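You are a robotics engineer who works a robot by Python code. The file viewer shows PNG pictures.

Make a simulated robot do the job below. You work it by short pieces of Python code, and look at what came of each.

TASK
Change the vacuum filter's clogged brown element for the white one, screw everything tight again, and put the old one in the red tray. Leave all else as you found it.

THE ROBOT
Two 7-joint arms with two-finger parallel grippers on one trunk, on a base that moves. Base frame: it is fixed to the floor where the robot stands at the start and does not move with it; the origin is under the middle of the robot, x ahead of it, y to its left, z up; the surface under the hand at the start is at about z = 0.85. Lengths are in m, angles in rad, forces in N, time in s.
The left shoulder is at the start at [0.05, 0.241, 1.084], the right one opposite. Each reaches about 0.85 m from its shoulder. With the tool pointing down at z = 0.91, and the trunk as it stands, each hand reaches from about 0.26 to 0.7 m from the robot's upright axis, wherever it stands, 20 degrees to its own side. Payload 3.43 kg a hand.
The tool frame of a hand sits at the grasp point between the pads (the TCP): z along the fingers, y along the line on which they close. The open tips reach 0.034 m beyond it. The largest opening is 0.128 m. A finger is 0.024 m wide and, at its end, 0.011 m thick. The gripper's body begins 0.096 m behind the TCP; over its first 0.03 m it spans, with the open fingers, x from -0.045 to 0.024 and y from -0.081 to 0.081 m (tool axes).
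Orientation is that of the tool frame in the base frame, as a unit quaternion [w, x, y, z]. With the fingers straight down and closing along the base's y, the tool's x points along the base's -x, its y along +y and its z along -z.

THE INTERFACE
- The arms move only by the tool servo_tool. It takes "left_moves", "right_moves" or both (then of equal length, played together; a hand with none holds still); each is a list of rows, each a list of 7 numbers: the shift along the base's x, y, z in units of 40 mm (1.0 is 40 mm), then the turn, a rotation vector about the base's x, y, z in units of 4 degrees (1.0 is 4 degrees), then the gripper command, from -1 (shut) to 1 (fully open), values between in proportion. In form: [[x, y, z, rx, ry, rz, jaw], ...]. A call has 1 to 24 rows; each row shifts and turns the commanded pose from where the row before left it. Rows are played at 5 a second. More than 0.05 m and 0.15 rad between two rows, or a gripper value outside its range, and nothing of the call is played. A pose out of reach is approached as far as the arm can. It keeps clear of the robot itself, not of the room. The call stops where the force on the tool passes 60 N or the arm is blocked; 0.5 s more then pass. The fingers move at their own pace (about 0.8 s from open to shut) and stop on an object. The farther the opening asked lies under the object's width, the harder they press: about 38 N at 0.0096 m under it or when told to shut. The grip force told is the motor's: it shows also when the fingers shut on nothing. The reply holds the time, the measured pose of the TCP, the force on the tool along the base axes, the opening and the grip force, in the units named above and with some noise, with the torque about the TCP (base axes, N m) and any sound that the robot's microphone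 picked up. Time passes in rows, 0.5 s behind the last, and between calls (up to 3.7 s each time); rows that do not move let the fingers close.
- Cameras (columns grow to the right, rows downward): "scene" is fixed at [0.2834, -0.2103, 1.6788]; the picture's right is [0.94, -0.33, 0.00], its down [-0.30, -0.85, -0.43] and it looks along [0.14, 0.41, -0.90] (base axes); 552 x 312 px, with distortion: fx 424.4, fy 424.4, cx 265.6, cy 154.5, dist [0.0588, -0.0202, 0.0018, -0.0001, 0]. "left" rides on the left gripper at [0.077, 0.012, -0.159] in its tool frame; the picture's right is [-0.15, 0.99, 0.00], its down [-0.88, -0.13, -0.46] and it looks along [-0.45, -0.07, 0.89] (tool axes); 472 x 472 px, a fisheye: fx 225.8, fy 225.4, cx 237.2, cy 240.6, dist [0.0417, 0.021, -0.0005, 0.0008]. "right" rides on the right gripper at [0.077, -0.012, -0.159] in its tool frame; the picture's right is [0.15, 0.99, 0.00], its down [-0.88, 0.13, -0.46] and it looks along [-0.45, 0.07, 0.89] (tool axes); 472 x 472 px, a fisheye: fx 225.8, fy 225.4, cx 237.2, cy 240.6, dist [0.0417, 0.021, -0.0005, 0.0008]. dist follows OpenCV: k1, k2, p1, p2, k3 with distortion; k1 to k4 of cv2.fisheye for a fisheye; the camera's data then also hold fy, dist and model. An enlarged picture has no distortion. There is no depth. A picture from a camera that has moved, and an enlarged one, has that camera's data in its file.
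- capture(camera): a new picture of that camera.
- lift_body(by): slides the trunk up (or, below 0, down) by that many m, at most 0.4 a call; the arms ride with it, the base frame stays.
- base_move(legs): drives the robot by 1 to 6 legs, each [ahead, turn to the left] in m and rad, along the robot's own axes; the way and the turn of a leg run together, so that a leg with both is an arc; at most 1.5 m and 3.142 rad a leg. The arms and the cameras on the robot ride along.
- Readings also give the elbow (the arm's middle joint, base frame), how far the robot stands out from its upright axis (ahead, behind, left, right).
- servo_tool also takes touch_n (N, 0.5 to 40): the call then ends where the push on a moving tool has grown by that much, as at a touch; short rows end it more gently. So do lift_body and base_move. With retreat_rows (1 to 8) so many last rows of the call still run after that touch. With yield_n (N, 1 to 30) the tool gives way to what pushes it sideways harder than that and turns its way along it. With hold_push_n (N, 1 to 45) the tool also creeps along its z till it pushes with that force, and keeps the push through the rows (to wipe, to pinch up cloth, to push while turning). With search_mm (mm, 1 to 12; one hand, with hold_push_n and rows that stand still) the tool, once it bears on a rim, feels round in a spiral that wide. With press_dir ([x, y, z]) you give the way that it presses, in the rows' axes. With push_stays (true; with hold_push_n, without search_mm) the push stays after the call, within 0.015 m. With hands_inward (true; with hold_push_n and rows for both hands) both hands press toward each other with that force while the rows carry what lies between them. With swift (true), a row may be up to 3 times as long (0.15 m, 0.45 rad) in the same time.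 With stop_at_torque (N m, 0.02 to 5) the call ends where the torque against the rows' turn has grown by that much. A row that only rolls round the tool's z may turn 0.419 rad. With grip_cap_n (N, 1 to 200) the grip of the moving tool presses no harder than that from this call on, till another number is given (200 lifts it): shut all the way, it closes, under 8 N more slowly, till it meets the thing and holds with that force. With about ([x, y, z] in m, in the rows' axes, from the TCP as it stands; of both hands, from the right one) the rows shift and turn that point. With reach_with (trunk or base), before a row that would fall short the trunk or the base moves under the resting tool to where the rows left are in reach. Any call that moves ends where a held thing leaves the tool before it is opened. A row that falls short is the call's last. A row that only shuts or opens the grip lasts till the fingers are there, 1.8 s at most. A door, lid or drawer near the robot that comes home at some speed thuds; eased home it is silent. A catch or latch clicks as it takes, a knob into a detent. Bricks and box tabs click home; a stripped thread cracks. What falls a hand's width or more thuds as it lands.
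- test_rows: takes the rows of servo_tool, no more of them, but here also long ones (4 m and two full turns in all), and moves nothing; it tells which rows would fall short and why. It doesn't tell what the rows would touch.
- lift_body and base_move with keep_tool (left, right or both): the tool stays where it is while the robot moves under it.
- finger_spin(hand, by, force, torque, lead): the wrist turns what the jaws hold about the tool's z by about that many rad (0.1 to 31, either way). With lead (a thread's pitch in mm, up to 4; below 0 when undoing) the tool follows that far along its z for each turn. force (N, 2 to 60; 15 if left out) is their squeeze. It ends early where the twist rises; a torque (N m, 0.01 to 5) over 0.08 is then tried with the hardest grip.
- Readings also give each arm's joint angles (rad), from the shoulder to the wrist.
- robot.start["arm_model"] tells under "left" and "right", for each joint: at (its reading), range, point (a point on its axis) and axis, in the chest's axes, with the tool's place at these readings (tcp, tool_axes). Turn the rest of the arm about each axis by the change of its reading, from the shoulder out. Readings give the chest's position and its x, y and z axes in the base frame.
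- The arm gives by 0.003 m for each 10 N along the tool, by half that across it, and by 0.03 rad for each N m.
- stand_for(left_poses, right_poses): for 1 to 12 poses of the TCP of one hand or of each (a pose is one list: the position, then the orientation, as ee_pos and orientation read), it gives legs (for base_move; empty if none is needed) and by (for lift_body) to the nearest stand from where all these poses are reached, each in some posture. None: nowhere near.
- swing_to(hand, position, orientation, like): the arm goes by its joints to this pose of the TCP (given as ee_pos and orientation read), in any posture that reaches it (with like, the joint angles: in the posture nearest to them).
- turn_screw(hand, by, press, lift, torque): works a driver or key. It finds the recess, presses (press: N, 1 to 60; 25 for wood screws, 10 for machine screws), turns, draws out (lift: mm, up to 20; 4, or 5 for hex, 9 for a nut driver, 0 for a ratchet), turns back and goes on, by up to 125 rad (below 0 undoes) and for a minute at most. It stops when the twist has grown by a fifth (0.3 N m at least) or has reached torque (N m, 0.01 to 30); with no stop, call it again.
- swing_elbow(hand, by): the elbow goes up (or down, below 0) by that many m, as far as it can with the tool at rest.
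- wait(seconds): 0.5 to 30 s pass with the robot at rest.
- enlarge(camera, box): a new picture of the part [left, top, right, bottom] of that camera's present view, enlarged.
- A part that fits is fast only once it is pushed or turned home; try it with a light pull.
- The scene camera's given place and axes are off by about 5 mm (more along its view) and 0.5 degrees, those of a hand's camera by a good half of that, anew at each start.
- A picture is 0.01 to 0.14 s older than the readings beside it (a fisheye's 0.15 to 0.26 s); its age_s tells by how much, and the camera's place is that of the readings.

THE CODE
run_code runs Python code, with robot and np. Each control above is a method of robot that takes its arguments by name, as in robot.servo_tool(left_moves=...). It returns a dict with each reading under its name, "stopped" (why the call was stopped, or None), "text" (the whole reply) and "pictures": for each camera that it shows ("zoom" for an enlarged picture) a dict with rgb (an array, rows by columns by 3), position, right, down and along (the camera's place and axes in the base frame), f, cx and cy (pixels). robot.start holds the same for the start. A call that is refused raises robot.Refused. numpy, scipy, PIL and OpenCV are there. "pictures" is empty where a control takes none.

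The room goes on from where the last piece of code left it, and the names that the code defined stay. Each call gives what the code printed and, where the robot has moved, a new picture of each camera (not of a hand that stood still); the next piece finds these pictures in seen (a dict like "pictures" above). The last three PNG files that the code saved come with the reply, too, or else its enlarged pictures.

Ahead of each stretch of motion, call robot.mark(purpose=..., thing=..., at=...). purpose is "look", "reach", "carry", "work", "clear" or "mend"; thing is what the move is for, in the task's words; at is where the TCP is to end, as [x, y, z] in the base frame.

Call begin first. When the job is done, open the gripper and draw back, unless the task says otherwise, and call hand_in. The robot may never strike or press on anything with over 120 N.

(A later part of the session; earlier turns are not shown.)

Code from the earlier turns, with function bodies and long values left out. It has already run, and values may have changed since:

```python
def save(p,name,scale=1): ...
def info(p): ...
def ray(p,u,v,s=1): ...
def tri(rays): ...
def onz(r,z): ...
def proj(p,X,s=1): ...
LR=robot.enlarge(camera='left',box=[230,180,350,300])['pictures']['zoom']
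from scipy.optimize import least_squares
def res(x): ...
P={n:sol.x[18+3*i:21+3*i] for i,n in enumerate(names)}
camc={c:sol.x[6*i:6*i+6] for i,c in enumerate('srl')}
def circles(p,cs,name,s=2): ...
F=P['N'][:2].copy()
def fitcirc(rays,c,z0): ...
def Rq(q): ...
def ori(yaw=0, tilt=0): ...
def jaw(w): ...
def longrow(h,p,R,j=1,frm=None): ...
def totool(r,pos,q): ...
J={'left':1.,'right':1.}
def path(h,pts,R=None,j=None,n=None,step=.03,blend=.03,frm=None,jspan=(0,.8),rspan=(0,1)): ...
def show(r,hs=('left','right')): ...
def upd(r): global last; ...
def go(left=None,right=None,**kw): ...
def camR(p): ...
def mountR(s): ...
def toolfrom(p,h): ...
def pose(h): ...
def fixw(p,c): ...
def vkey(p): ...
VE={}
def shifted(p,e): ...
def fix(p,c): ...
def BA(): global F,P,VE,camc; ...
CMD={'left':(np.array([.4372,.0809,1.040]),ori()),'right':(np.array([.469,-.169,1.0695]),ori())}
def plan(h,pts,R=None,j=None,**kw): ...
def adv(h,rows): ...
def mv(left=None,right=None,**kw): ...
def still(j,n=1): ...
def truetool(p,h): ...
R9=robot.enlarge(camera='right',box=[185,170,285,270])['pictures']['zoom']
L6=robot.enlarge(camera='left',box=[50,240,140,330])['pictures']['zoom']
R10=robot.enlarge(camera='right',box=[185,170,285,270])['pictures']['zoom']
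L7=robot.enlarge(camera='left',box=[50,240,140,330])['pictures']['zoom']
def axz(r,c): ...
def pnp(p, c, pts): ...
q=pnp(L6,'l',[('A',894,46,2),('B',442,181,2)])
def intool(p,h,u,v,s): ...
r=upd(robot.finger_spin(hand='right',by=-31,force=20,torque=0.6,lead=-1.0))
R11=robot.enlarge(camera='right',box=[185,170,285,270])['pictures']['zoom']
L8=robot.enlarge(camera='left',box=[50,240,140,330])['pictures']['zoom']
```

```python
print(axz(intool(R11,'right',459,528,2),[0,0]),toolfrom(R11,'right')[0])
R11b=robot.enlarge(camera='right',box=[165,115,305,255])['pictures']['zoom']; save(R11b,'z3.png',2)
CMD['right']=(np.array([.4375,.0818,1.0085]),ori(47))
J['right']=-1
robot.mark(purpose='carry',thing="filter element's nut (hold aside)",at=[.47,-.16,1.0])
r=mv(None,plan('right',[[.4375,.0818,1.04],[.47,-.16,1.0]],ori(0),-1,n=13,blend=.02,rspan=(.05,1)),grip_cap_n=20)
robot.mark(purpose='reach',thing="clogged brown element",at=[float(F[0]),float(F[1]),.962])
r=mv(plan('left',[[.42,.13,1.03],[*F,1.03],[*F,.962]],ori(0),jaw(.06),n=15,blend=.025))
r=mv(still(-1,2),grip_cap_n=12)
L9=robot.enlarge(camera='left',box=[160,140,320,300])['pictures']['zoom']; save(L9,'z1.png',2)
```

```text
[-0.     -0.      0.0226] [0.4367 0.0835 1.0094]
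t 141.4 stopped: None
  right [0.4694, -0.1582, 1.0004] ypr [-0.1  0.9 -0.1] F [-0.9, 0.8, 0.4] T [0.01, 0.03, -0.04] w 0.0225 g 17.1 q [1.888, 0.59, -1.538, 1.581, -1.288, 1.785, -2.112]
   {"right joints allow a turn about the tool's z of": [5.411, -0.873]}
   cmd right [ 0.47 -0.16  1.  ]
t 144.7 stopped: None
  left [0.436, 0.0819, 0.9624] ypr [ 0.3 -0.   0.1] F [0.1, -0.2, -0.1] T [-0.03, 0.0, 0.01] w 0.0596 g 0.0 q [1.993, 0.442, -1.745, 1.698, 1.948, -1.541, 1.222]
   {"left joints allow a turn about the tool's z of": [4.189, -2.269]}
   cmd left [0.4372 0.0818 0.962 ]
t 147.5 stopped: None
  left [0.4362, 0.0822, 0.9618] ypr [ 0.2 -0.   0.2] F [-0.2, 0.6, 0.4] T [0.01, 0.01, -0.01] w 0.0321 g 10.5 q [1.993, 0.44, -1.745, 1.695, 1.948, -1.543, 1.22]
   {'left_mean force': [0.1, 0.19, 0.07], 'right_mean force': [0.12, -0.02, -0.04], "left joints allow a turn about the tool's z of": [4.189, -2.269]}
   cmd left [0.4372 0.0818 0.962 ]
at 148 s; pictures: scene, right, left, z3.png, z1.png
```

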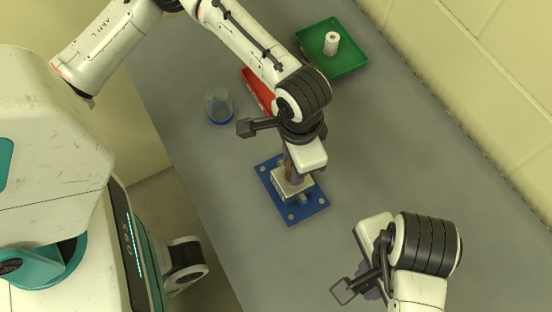

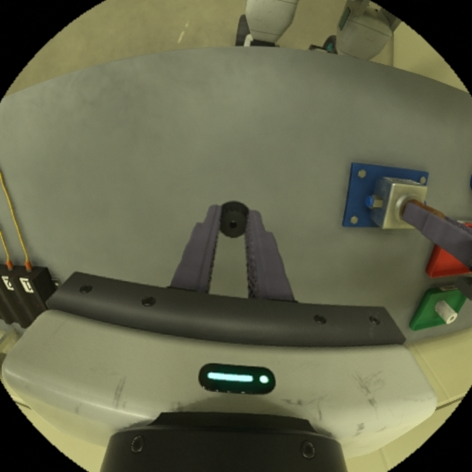

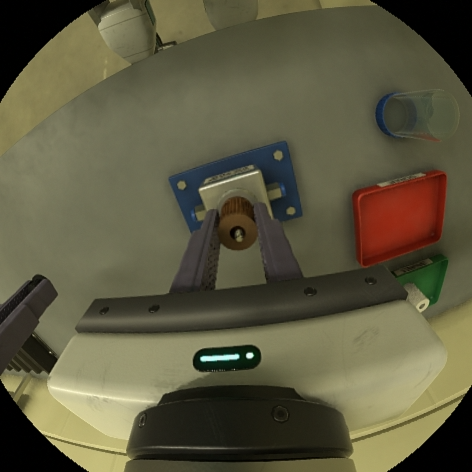

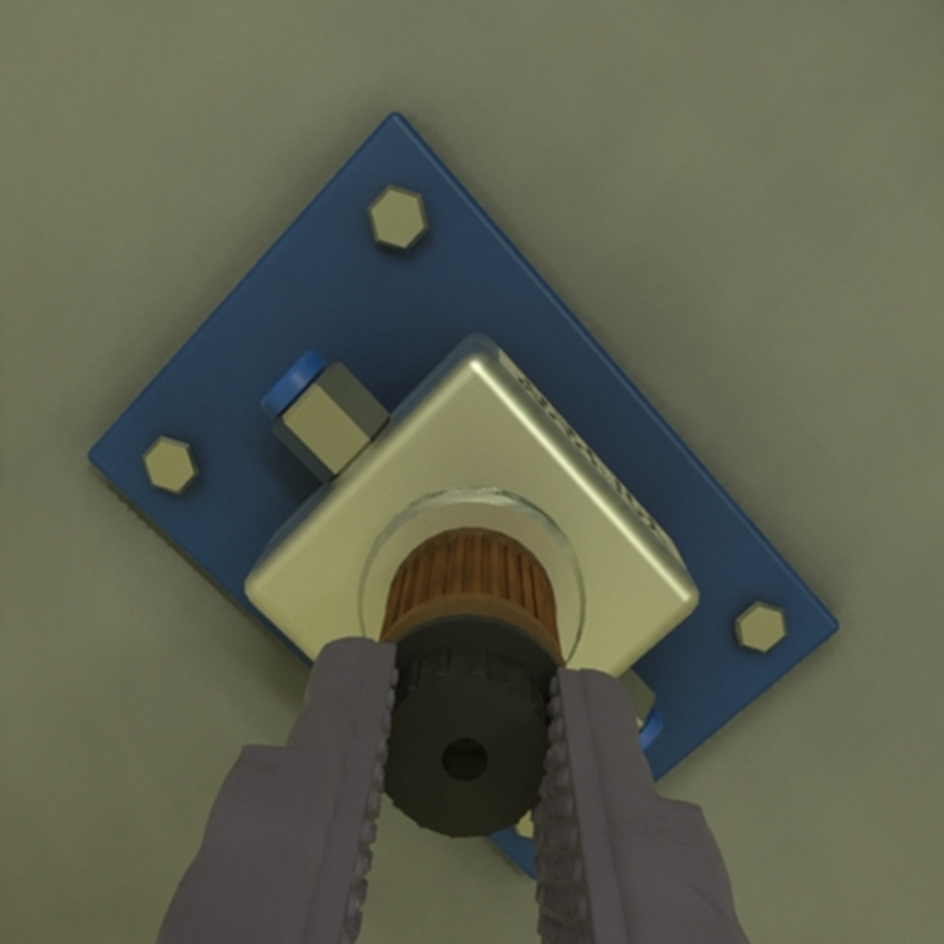

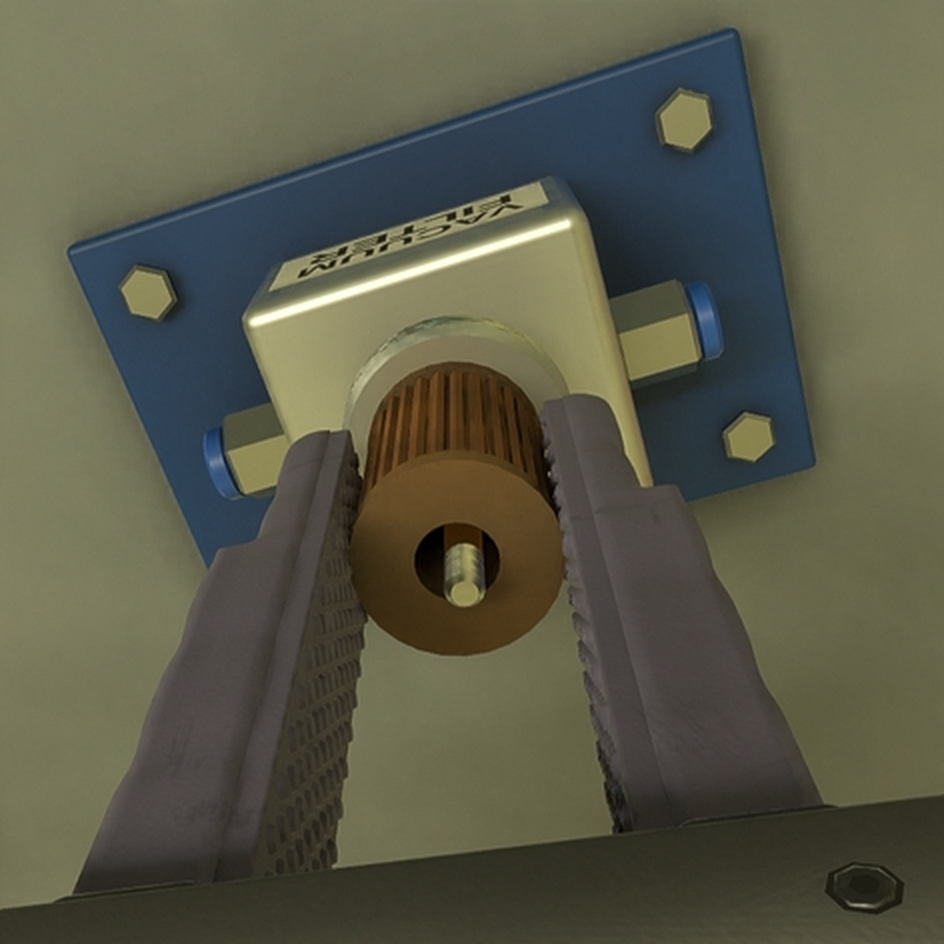

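```python
q=pnp(L9,'l',[('A',686,120,2),('B',147,293,2),('D',750,438,2)])
print('stud',axz(ray(q,465,593,2),F),'tool',truetool(L9,'left')[0],'elem top',onz(ray(q,457,560,2),.9615))
LRf=fix(LR,'l'); c=[onz(ray(LRf,*uv,2),.870) for uv in [(185,662),(660,140)]]; RT=(c[0]+c[1])/2; print('red tray',RT)
CMD['left']=(np.array([.4366,.0818,.962]),ori())
robot.mark(purpose='carry',thing="clogged brown element to the red tray",at=[float(RT[0]),float(RT[1]),.904])
rows=plan('left',[[.4368,.0820,1.058],[RT[0]-.01,RT[1]-.04,1.0],[*RT[:2],.96],[*RT[:2],.911]],None,-1,n=22,blend=.022)
r=mv(rows)
if r['stopped'] is None:
    r=mv([[0,0,-.002/.04,0,0,0,-1]]*7,touch_n=2.5)
L10=robot.enlarge(camera='left',box=[160,140,320,300])['pictures']['zoom']; save(L10,'z1.png',2)
R12=robot.enlarge(camera='right',box=[345,155,455,265])['pictures']['zoom']; save(R12,'z2.png',2)
S6=robot.enlarge(camera='scene',box=[268,143,322,200])['pictures']['zoom']; save(S6,'z3.png',2)
```

```text
stud [0.4372 0.0819 0.9718] tool [0.437  0.0809 0.9619] elem top [0.4367 0.0809 0.9615]
red tray [0.495  0.3214 0.87  ]
t 152.2 stopped: None
  left [0.494, 0.3204, 0.9123] ypr [ 0.2 -0.   0.2] F [-0.4, 0.2, 0.6] T [-0.03, 0.01, -0.01] w 0.0317 g 10.6 q [1.895, 0.939, -1.827, 1.593, 1.758, -1.578, 0.635]
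   {"left joints allow a turn about the tool's z of": [3.665, -2.443]}
   cmd left [0.495  0.3214 0.911 ]
t 153.8 stopped: stopped in row 6 (left hand): the force on the tool changed by as much as was asked; the commanded pose now lies on the row's line, as far along as the tool got
  left [0.4934, 0.3217, 0.9047] ypr [ 0.2 -0.   0.1] F [0.2, 0.6, 1.0] T [0.0, 0.01, 0.03] w 0.0317 g 10.1 q [1.901, 0.942, -1.859, 1.602, 1.758, -1.55, 0.635]
   {"left joints allow a turn about the tool's z of": [3.665, -2.443], 'stopped in row 6 (left hand)': "the force on the tool changed by as much as was asked; the commanded pose now lies on the row's line, as far along as the tool got"}
   cmd left [0.4934 0.3217 0.9047]
at 154 s; pictures: scene, left, z1.png, z2.png, z3.png
```

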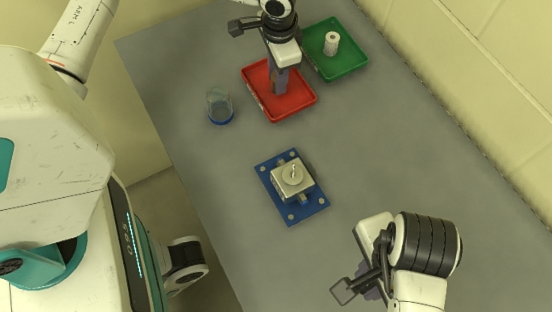

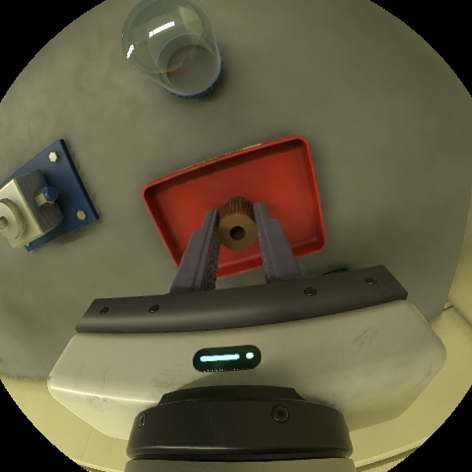

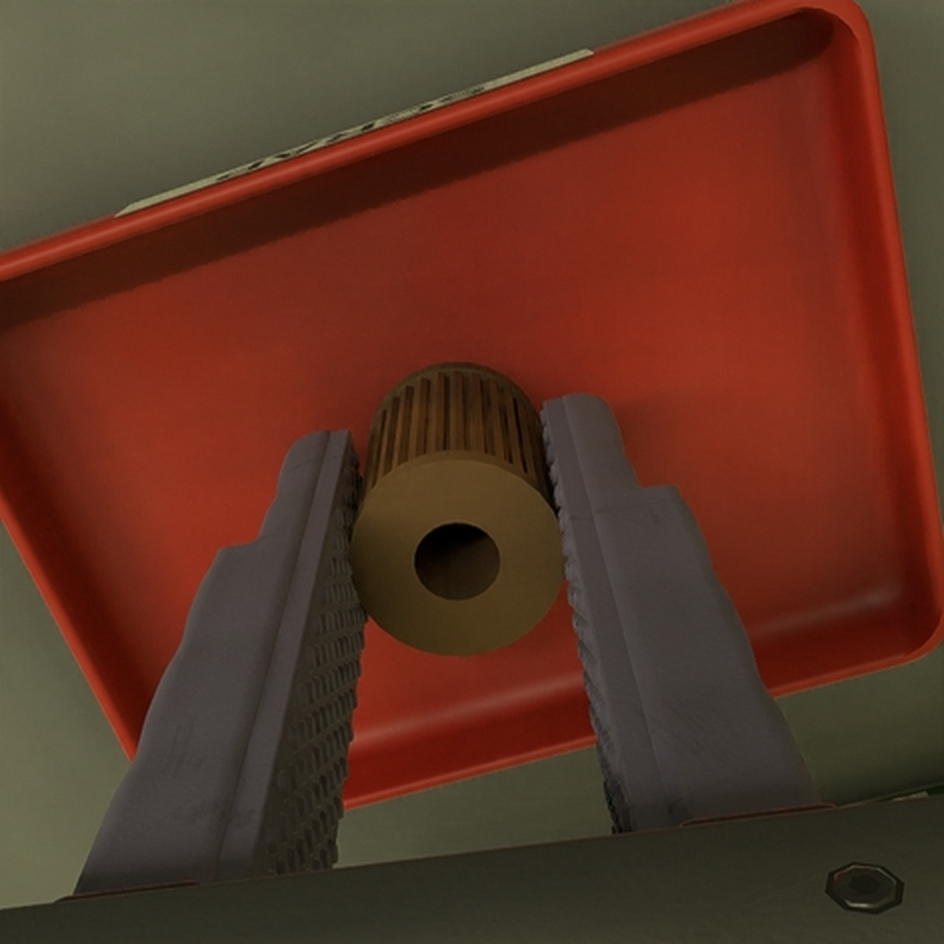

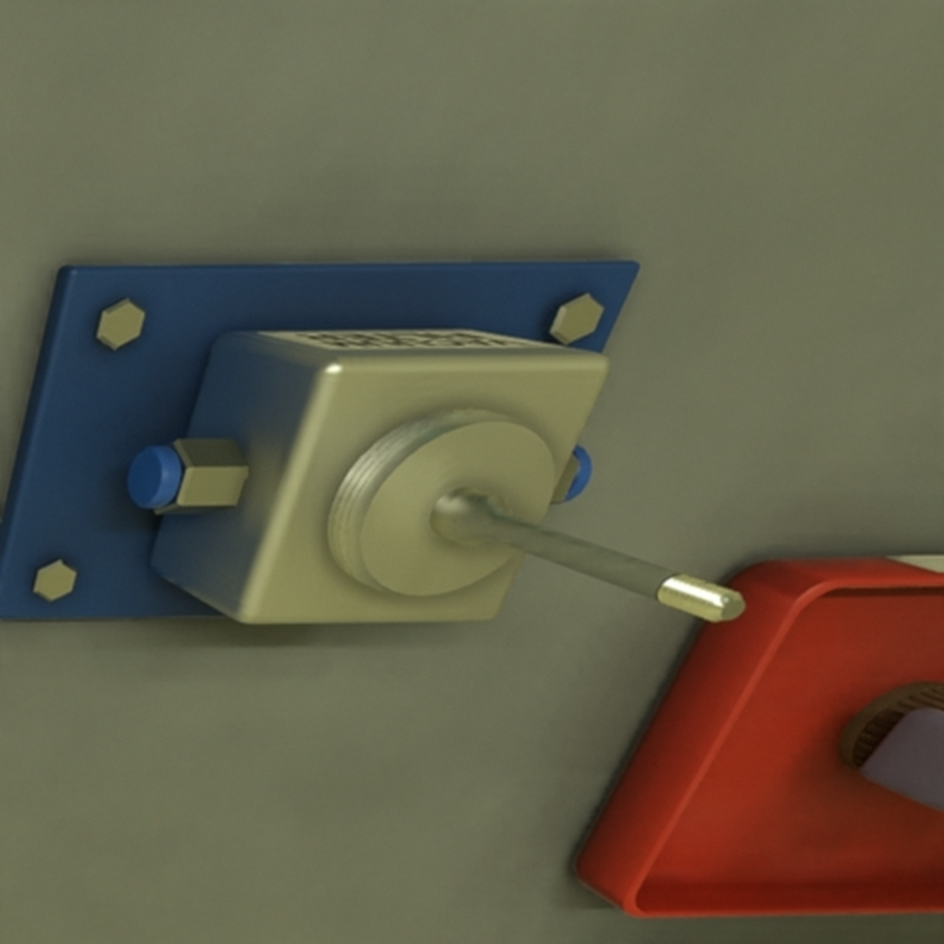

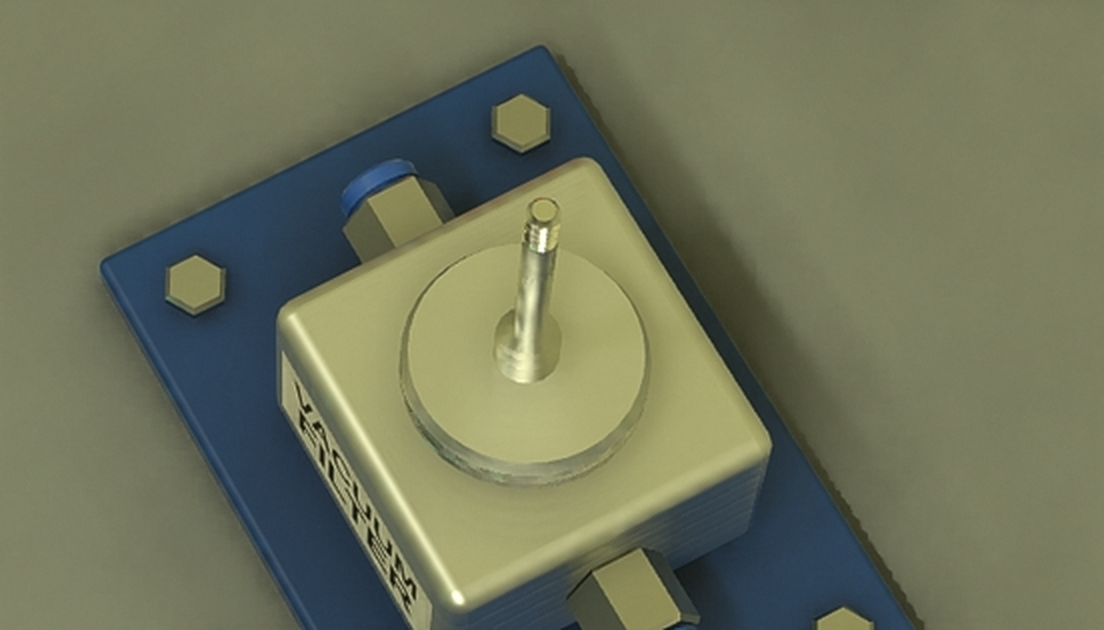

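```python
W=P['W'].copy(); RW=ori(13,15)
GW=np.array([W[0],W[1],.889])-RW.apply([0,0,.018]); print(GW)
CMD['left']=(np.array([.4942,.3212,.9042]),ori(.2))
robot.mark(purpose='clear',thing="clogged brown element",at=[.494,.321,.96])
r=mv(still(jaw(.06),1))
robot.mark(purpose='reach',thing="white element",at=[float(v) for v in GW])
pre=GW-RW.apply([0,0,.045])
rows=plan('left',[[.4942,.3212,.975],pre+[-.02,-.005,.02],pre],RW,n=14,blend=.025,rspan=(.2,1))
print(robot.test_rows(left_moves=rows+[longrow('left',GW,RW,0,frm=(pre,RW))])['text'])
r=mv(rows)
L11=robot.enlarge(camera='left',box=[160,140,320,300])['pictures']['zoom']; save(L11,'z1.png',2)
```

```text
[0.6462 0.3775 0.9064]
t 154.7 stopped: None
  left [0.4934, 0.3216, 0.9047] ypr [ 0.2 -0.   0.2] F [-0.3, -0.8, 0.6] T [0.01, -0.02, 0.06] w 0.0599 g 0.1 q [1.901, 0.942, -1.859, 1.602, 1.758, -1.55, 0.635]
   {'left_mean force': [-0.1, 0.3, 0.23], 'right_mean force': [0.07, -0.14, -0.14], "left joints allow a turn about the tool's z of": [3.665, -2.443]}
   cmd left [0.4942 0.3212 0.9042]
every row is in reach
t 158.0 stopped: None
  left [0.635, 0.376, 0.9501] ypr [ 12.7 -14.8  -0. ] F [-0.7, 0.4, -1.0] T [0.01, 0.03, 0.03] w 0.0599 g 0.0 q [1.878, 0.724, -1.831, 1.051, 1.662, -1.415, 0.532]
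   {"left joints allow a turn about the tool's z of": [3.491, -2.443]}
   cmd left [0.6349 0.3748 0.9499]
at 158 s; pictures: scene, left, z1.png
```

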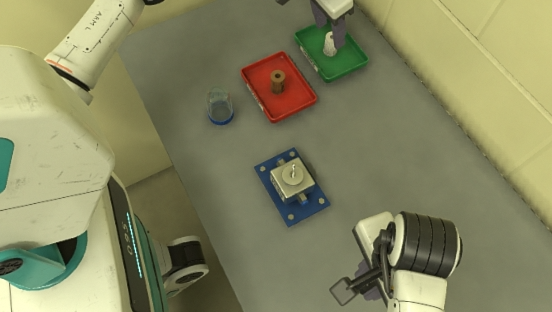

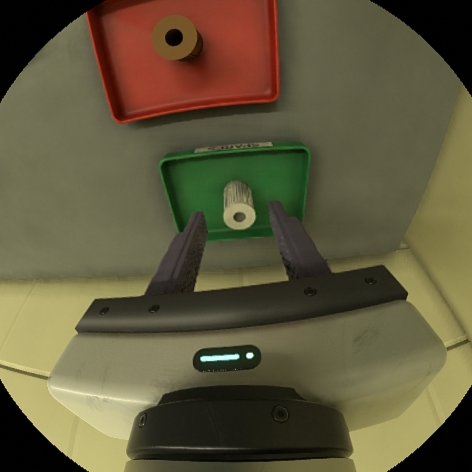

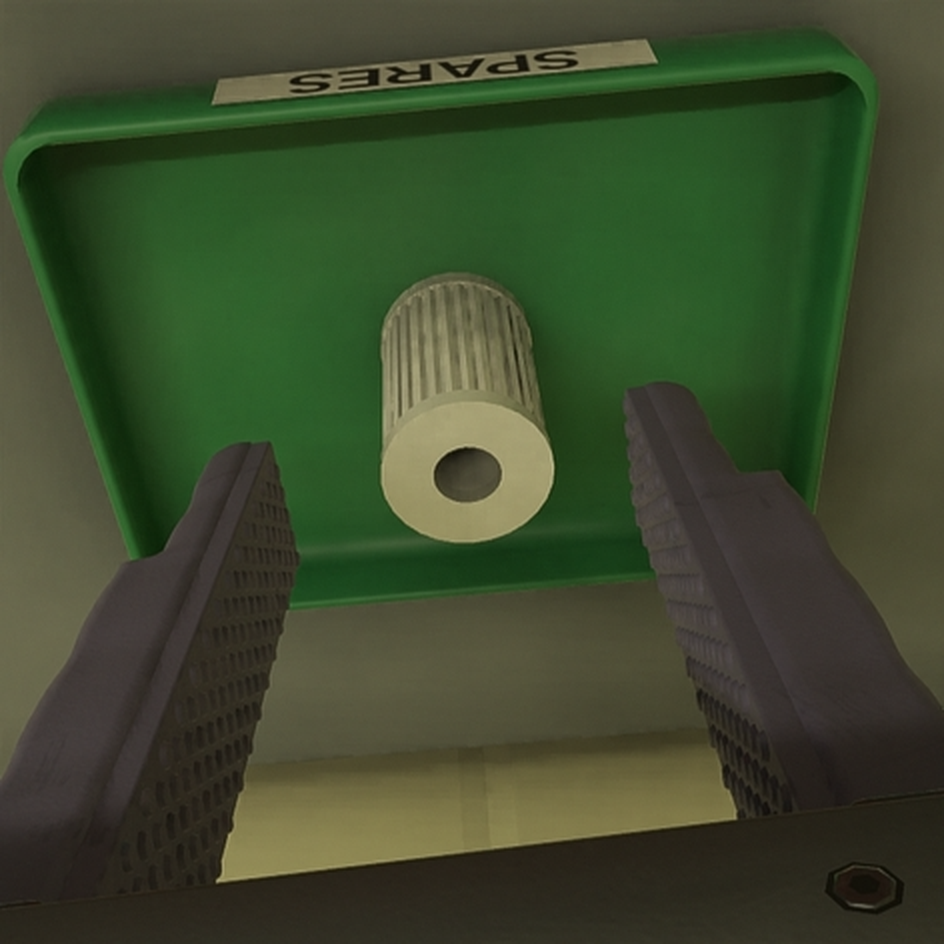

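```python
q=fix(L11,'l'); w=onz(ray(q,468,474,2),.9038); a,R=toolfrom(L11,'left'); print(w,a,W)
Wn=(w+ (CMD['left'][0]-a)*.5)
GW=np.array([Wn[0],Wn[1],.889])-RW.apply([0,0,.018]); print(GW)
r=mv(plan('left',[GW],j=jaw(.052),n=5))
r=mv(still(-1,2),grip_cap_n=14)
L12=robot.enlarge(camera='left',box=[160,140,320,300])['pictures']['zoom']; save(L12,'z1.png',2)
```

```text
[0.6522 0.38   0.9038] [0.6356 0.3745 0.9496] [0.6508 0.3785 0.9032]
[0.6473 0.3791 0.9064]
t 159.9 stopped: None
  left [0.6468, 0.3803, 0.9059] ypr [ 12.7 -14.8  -0. ] F [0.4, -0.2, 0.4] T [0.0, -0.01, 0.0] w 0.0511 g 0.1 q [1.784, 0.705, -1.822, 0.998, 1.639, -1.34, 0.51]
   {"left joints allow a turn about the tool's z of": [3.491, -2.443]}
   cmd left [0.6473 0.3791 0.9064]
t 162.0 stopped: None
  left [0.6464, 0.3803, 0.907] ypr [ 13.2 -15.    0.1] F [-0.7, -0.3, 0.8] T [-0.02, 0.0, 0.04] w 0.0323 g 11.3 q [1.785, 0.71, -1.82, 1.009, 1.635, -1.335, 0.522]
   {'left_mean force': [-0.08, -0.04, -0.05], 'right_mean force': [0.21, 0.02, -0.26], "left joints allow a turn about the tool's z of": [3.491, -2.443]}
   cmd left [0.6473 0.3791 0.9064]
at 162 s; pictures: scene, left, z1.png
```

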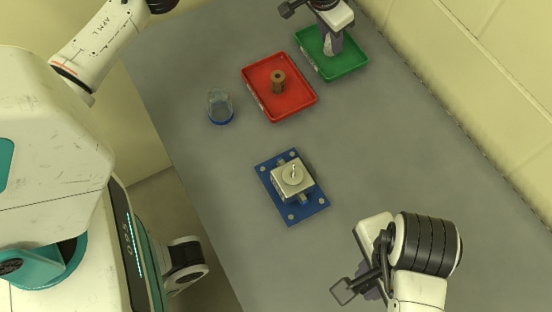

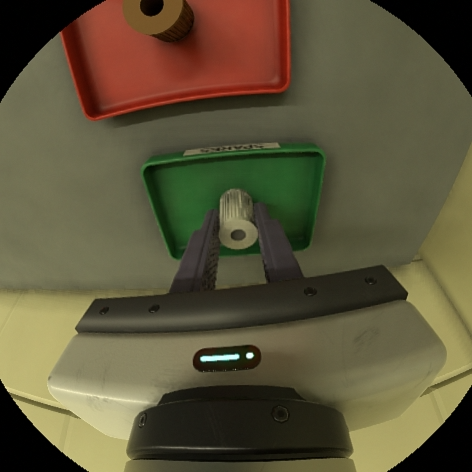

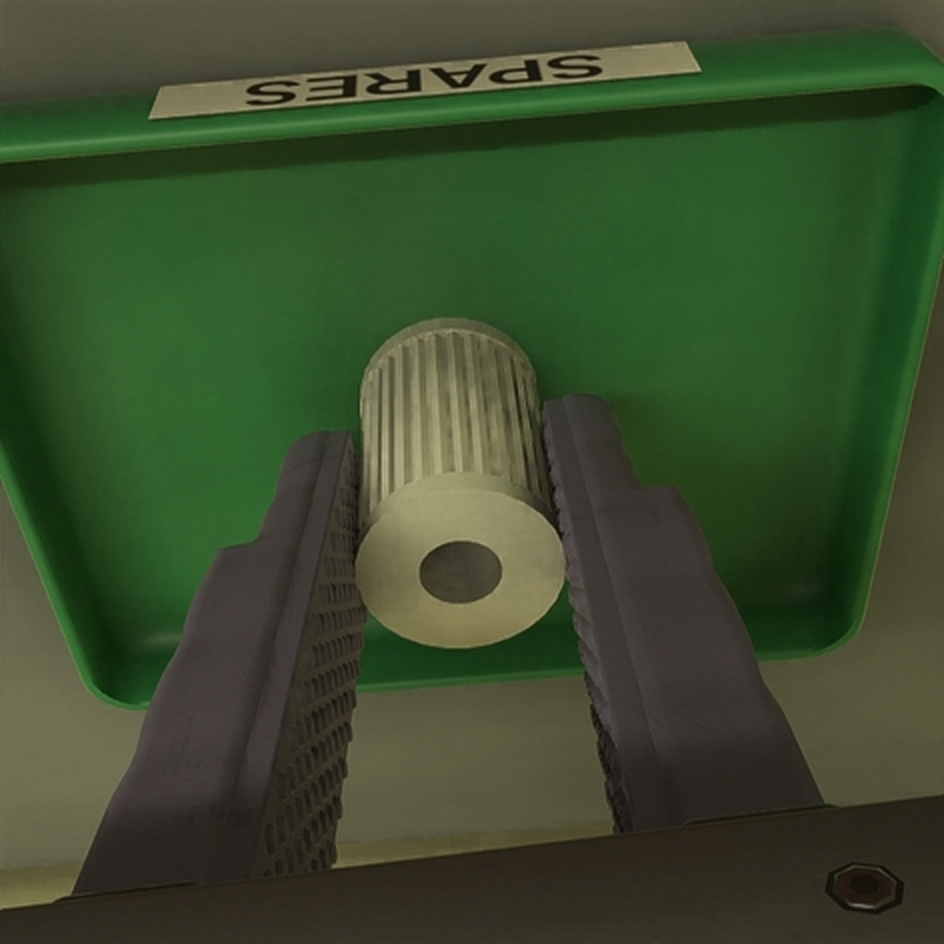

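```python
q=fix(L12,'l'); w=onz(ray(q,461,571,2),.9038); a,R=toolfrom(L12,'left'); topT=R.inv().apply(w-a); print(w,a,topT)
RI=ori(0,15)
tgt=np.array([*F,.982+.0505])-RI.apply(topT); print(tgt)
robot.mark(purpose='carry',thing="white element onto the filter's stud",at=[float(tgt[0]),float(tgt[1]),.964])
rows=plan('left',[GW+[-.005,0,.075],tgt+[.03,.04,.008],tgt],RI,-1,n=20,blend=.04,rspan=(.1,1))
print(robot.test_rows(left_moves=rows+[[0,0,-.072/.04,0,0,0,-1]])['text'])
r=mv(rows)
L13=robot.enlarge(camera='left',box=[160,90,330,260])['pictures']['zoom']; save(L13,'z1.png',2)
R13=robot.enlarge(camera='right',box=[332,150,472,290])['pictures']['zoom']; save(R13,'z2.png',2)
S7=robot.enlarge(camera='scene',box=[268,130,330,200])['pictures']['zoom']; save(S7,'z3.png',2)
```

```text
[0.6504 0.3798 0.9038] [0.647  0.3788 0.9058] [-0.0028  0.0001  0.0029]
[0.4338 0.0816 1.0345]
every row is in reach
t 166.3 stopped: None
  left [0.4327, 0.0804, 1.0344] ypr [ -0.  -15.3   0.1] F [0.1, 0.0, -0.1] T [0.01, 0.0, 0.01] w 0.0323 g 11.0 q [2.155, 0.485, -1.663, 1.847, 1.855, -1.555, 1.346]
   {"left joints allow a turn about the tool's z of": [4.363, -2.094]}
   cmd left [0.4338 0.0816 1.0345]
at 166 s; pictures: scene, left, z1.png, z2.png, z3.png
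```

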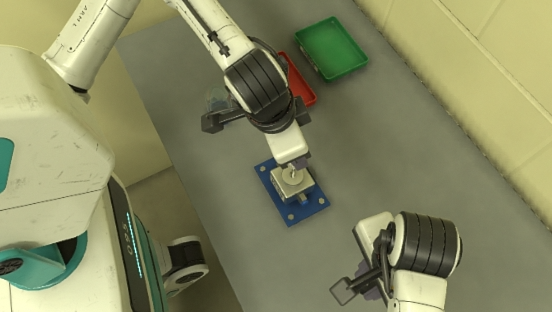

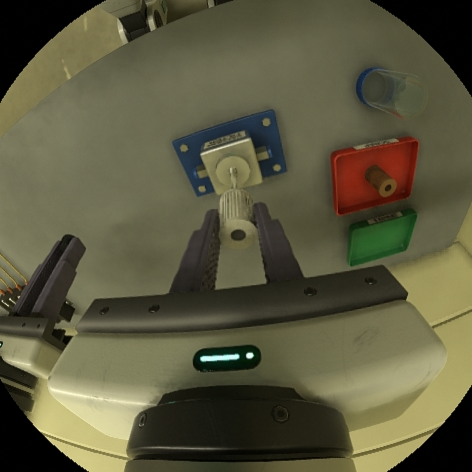

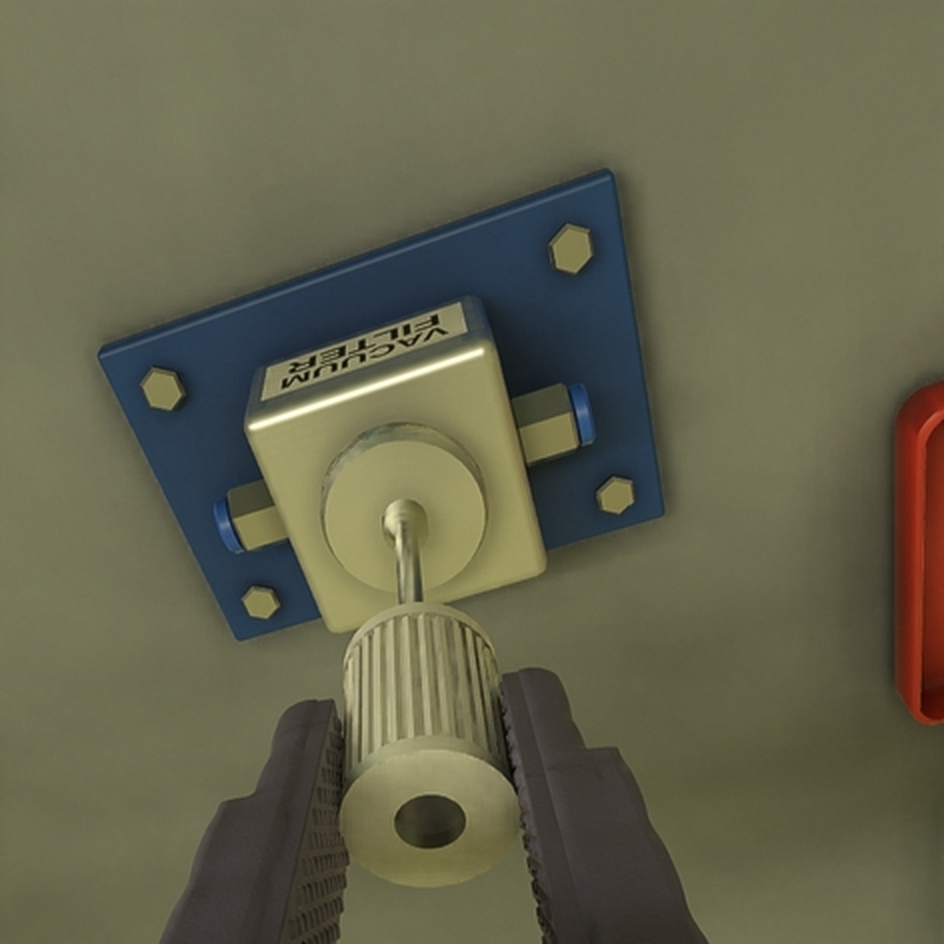

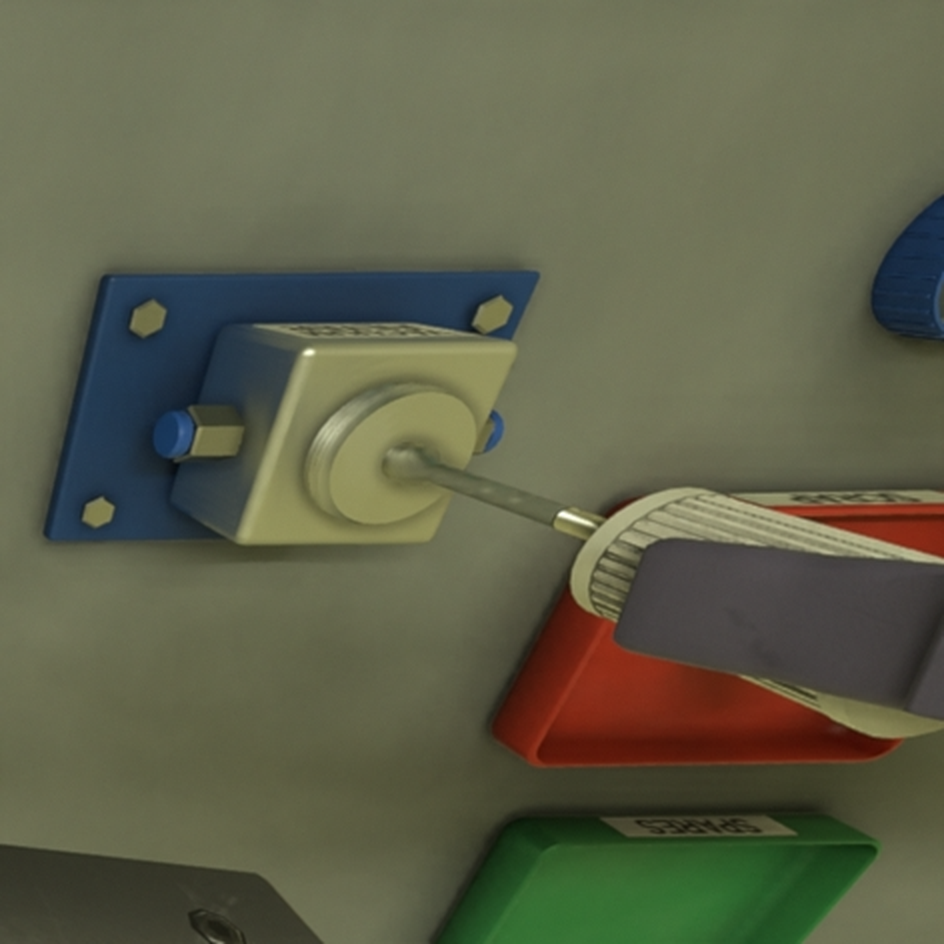

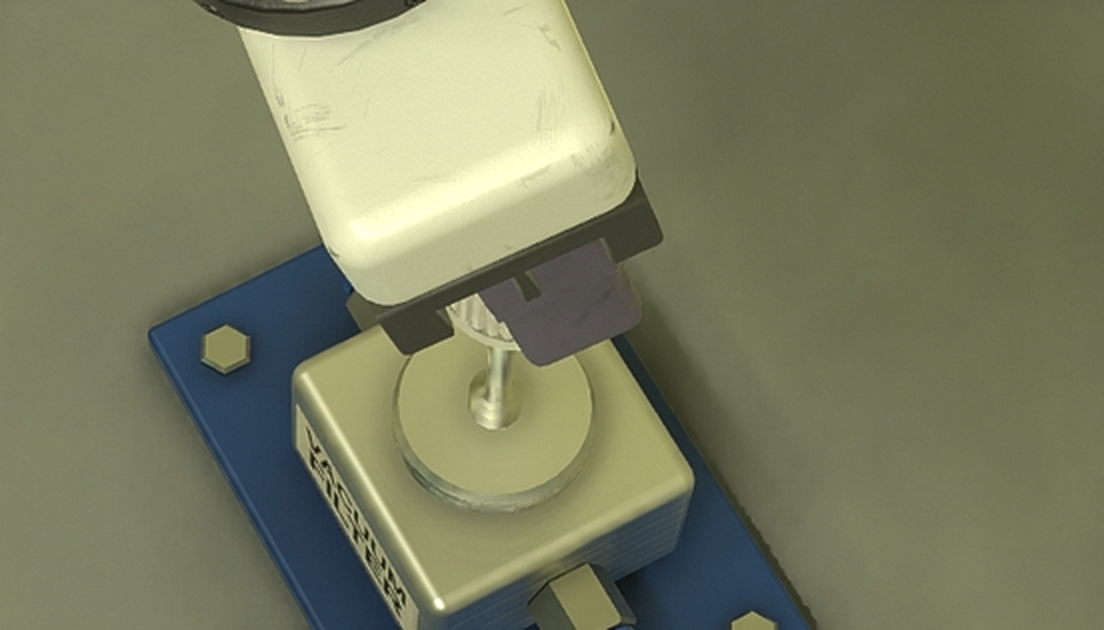

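```python
ql=pnp(L13,'l',[('A',572,249,2),('B',162,389,2),('C',260,603,2),('D',617,497,2)])
qr=pnp(R13,'r',[('A',494,314,2),('B',149,318,2),('C',99,513,2)])
rays=[ray(ql,415,603,2),ray(ql,365,622,2),ray(ql,470,620,2),ray(ql,344,665,2),ray(ql,497,660,2),ray(qr,570,580,2),ray(qr,600,527,2),ray(qr,685,488,2),ray(qr,586,611,2)]
s=least_squares(lambda x:[np.linalg.norm(onz(r,x[2])[:2]-x[:2])-.0164 for r in rays],[*F,.982]); EB=s.x; print(EB,np.round(s.fun*1000,1),F)
print('top',onz(ray(ql,430,821,2),EB[2]+.0505), truetool(L13,'left')[0])
cs=[(EB,.0164,'red'),(EB+[0,0,.0505],.0164,'red'),([*F,.972],.003,'cyan'),([*F,.911],.0222,'cyan')]
circles(ql,cs,'z1.png');circles(qr,cs,'z2.png')
```

```text
[0.4388 0.0821 0.9802] [-0.1  0.2 -0.4 -0.1  0.4 -0.   0.1  0.2  0. ] [0.4372 0.0818]
top [0.4377 0.0819 1.0307] [0.4332 0.0818 1.0339]
at 166 s; pictures: z1.png, z2.png
```

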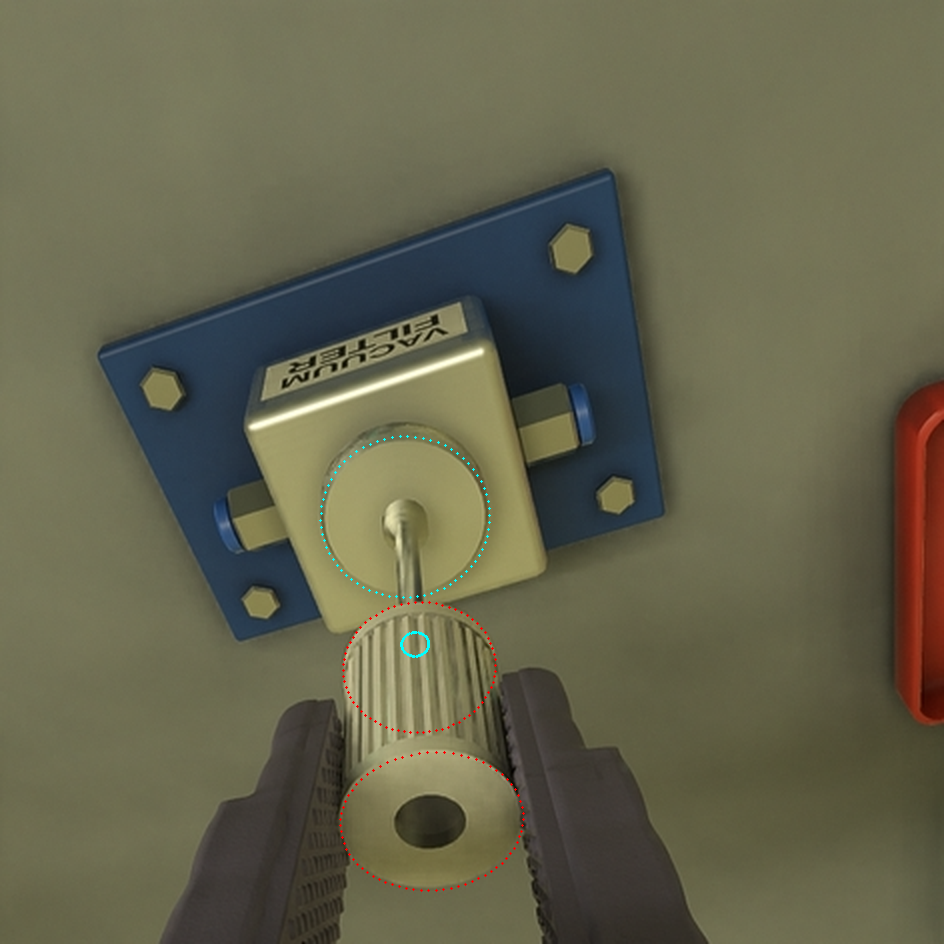

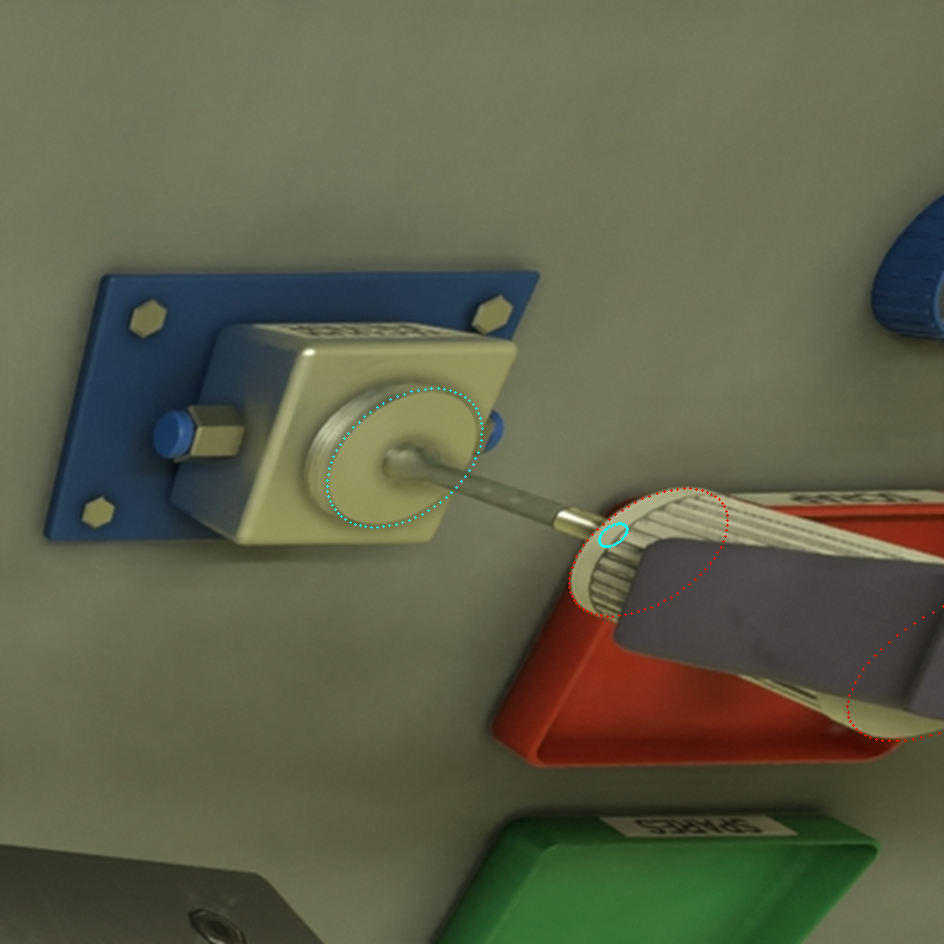

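```python
rows=[[-.00065/.04,-.0001/.04,-.003/.04,0,.06,0,-1]]*2+[[0,0,-.005/.04,0,0,0,-1]]*11+[[0,0,-.002/.04,0,0,0,-1]]*7
r=mv(rows,touch_n=4)
L14=robot.enlarge(camera='left',box=[160,110,320,270])['pictures']['zoom']; save(L14,'z1.png',2)
R14=robot.enlarge(camera='right',box=[345,155,455,265])['pictures']['zoom']; save(R14,'z2.png',2)
```

```text
t 170.1 stopped: stopped in row 16 (left hand): the force on the tool changed by as much as was asked; the commanded pose now lies on the row's line, as far along as the tool got
  left [0.4312, 0.0812, 0.9709] ypr [  0.2 -14.7   0.4] F [0.6, 2.6, -0.2] T [0.1, -0.05, 0.01] w 0.0323 g 11.5 q [2.053, 0.494, -1.726, 1.937, 1.737, -1.468, 1.419]
   {"left joints allow a turn about the tool's z of": [4.363, -1.571], 'stopped in row 16 (left hand)': "the force on the tool changed by as much as was asked; the commanded pose now lies on the row's line, as far along as the tool got"}
   cmd left [0.4312 0.0812 0.9709]
at 170 s; pictures: scene, left, z1.png, z2.png
```

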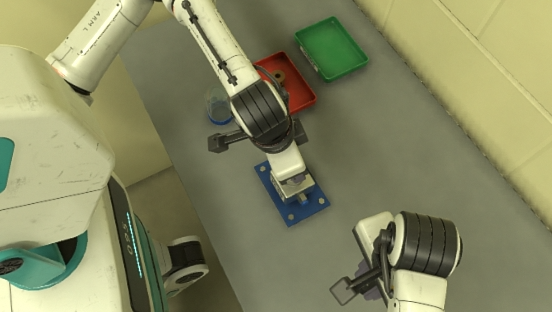

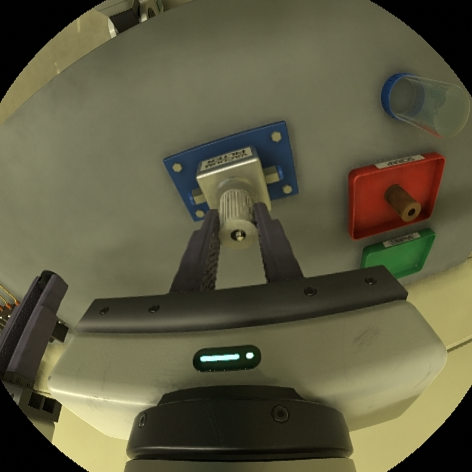

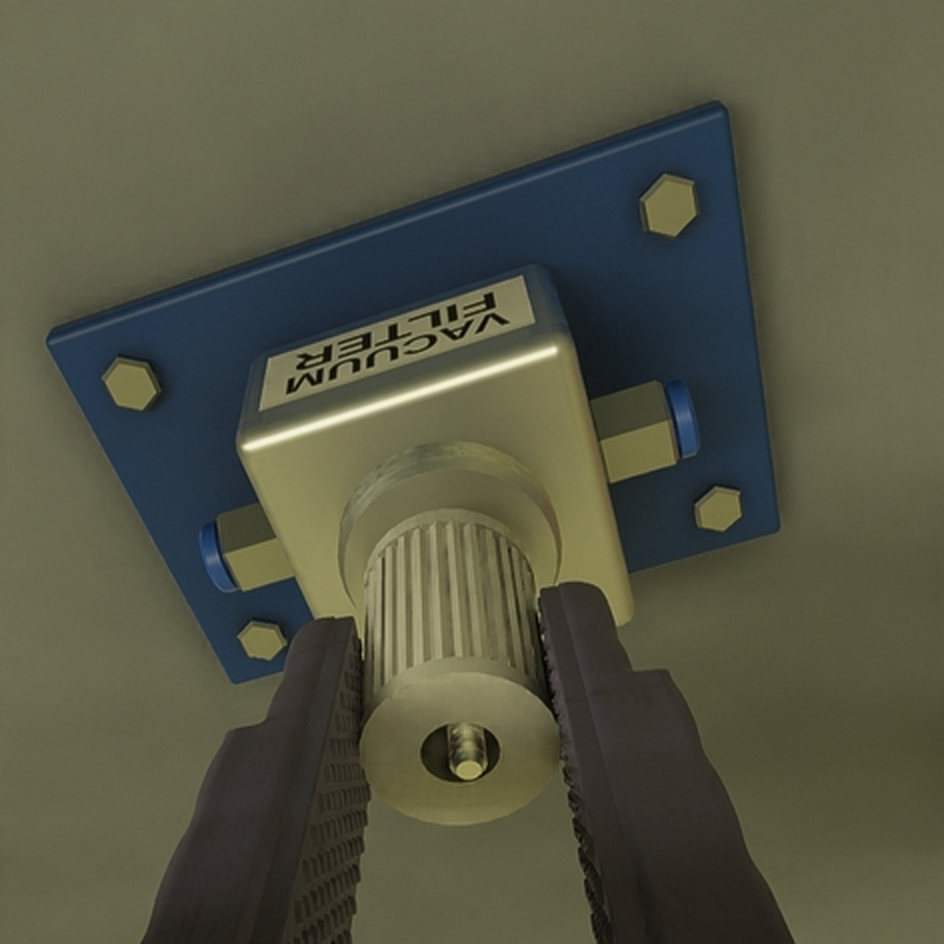

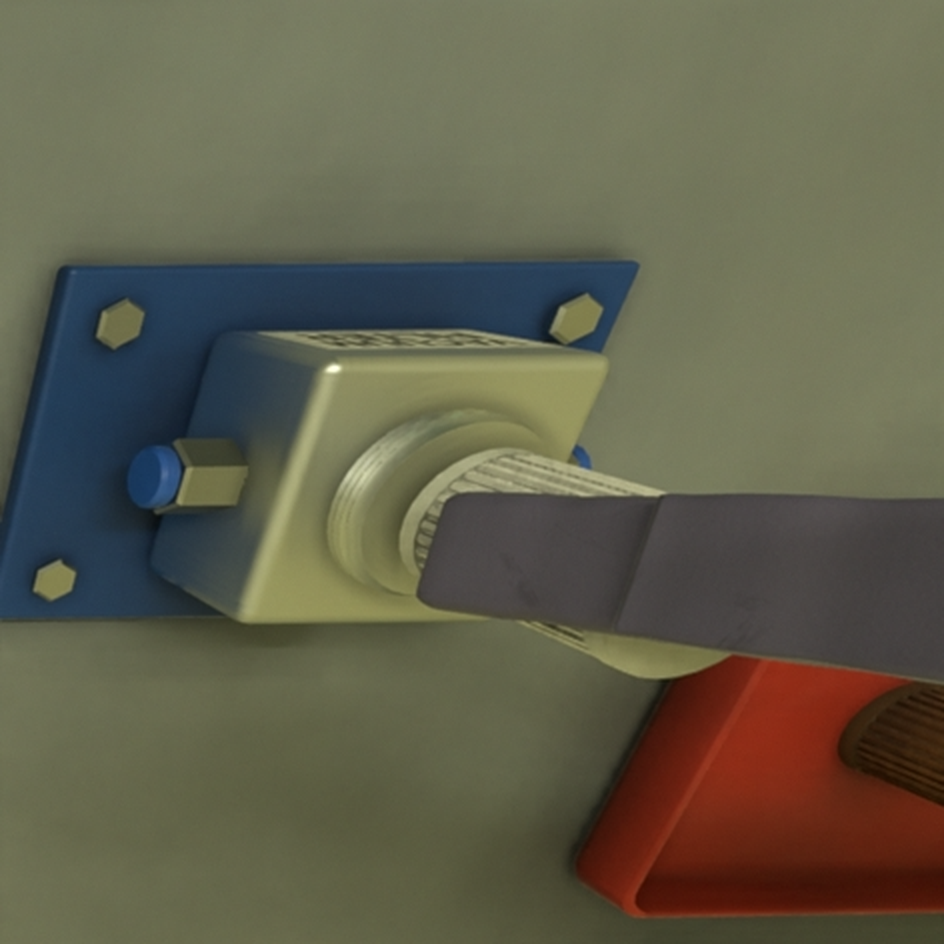

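```python
ql=pnp(L14,'l',[('A',671,206,2),('B',129,384,2),('C',260,641,2),('D',719,510,2)]); print(truetool(L14,'left')[0],onz(ray(ql,460,752,2),truetool(L14,'left')[0][2]-.0032))
robot.mark(purpose='work',thing="white element (press onto its seat)",at=[.4316,.0823,.964])
rows=[[.0003/.04,.0011/.04,-.0005/.04,0,0,0,-1]]+[[0,0,-.0015/.04,0,0,0,-1]]*7
r=mv(rows,touch_n=6)
L15=robot.enlarge(camera='left',box=[160,110,320,270])['pictures']['zoom']; save(L15,'z1.png',2)
R15=robot.enlarge(camera='right',box=[345,155,455,265])['pictures']['zoom']; save(R15,'z2.png',2)
```

```text
[0.4325 0.0809 0.9703] [0.437  0.0808 0.9671]
t 172.3 stopped: stopped in row 8 (left hand): the force on the tool changed by as much as was asked; the commanded pose now lies on the row's line, as far along as the tool got
  left [0.4323, 0.0814, 0.9661] ypr [  0.2 -14.6  -0. ] F [1.0, 0.2, 0.3] T [0.03, -0.03, 0.02] w 0.0323 g 11.6 q [2.037, 0.504, -1.73, 1.948, 1.723, -1.454, 1.422]
   {"left joints allow a turn about the tool's z of": [4.363, -1.571], 'stopped in row 8 (left hand)': "the force on the tool changed by as much as was asked; the commanded pose now lies on the row's line, as far along as the tool got"}
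   cmd left [0.4323 0.0814 0.9661]
at 172 s; pictures: scene, left, z1.png, z2.png
```

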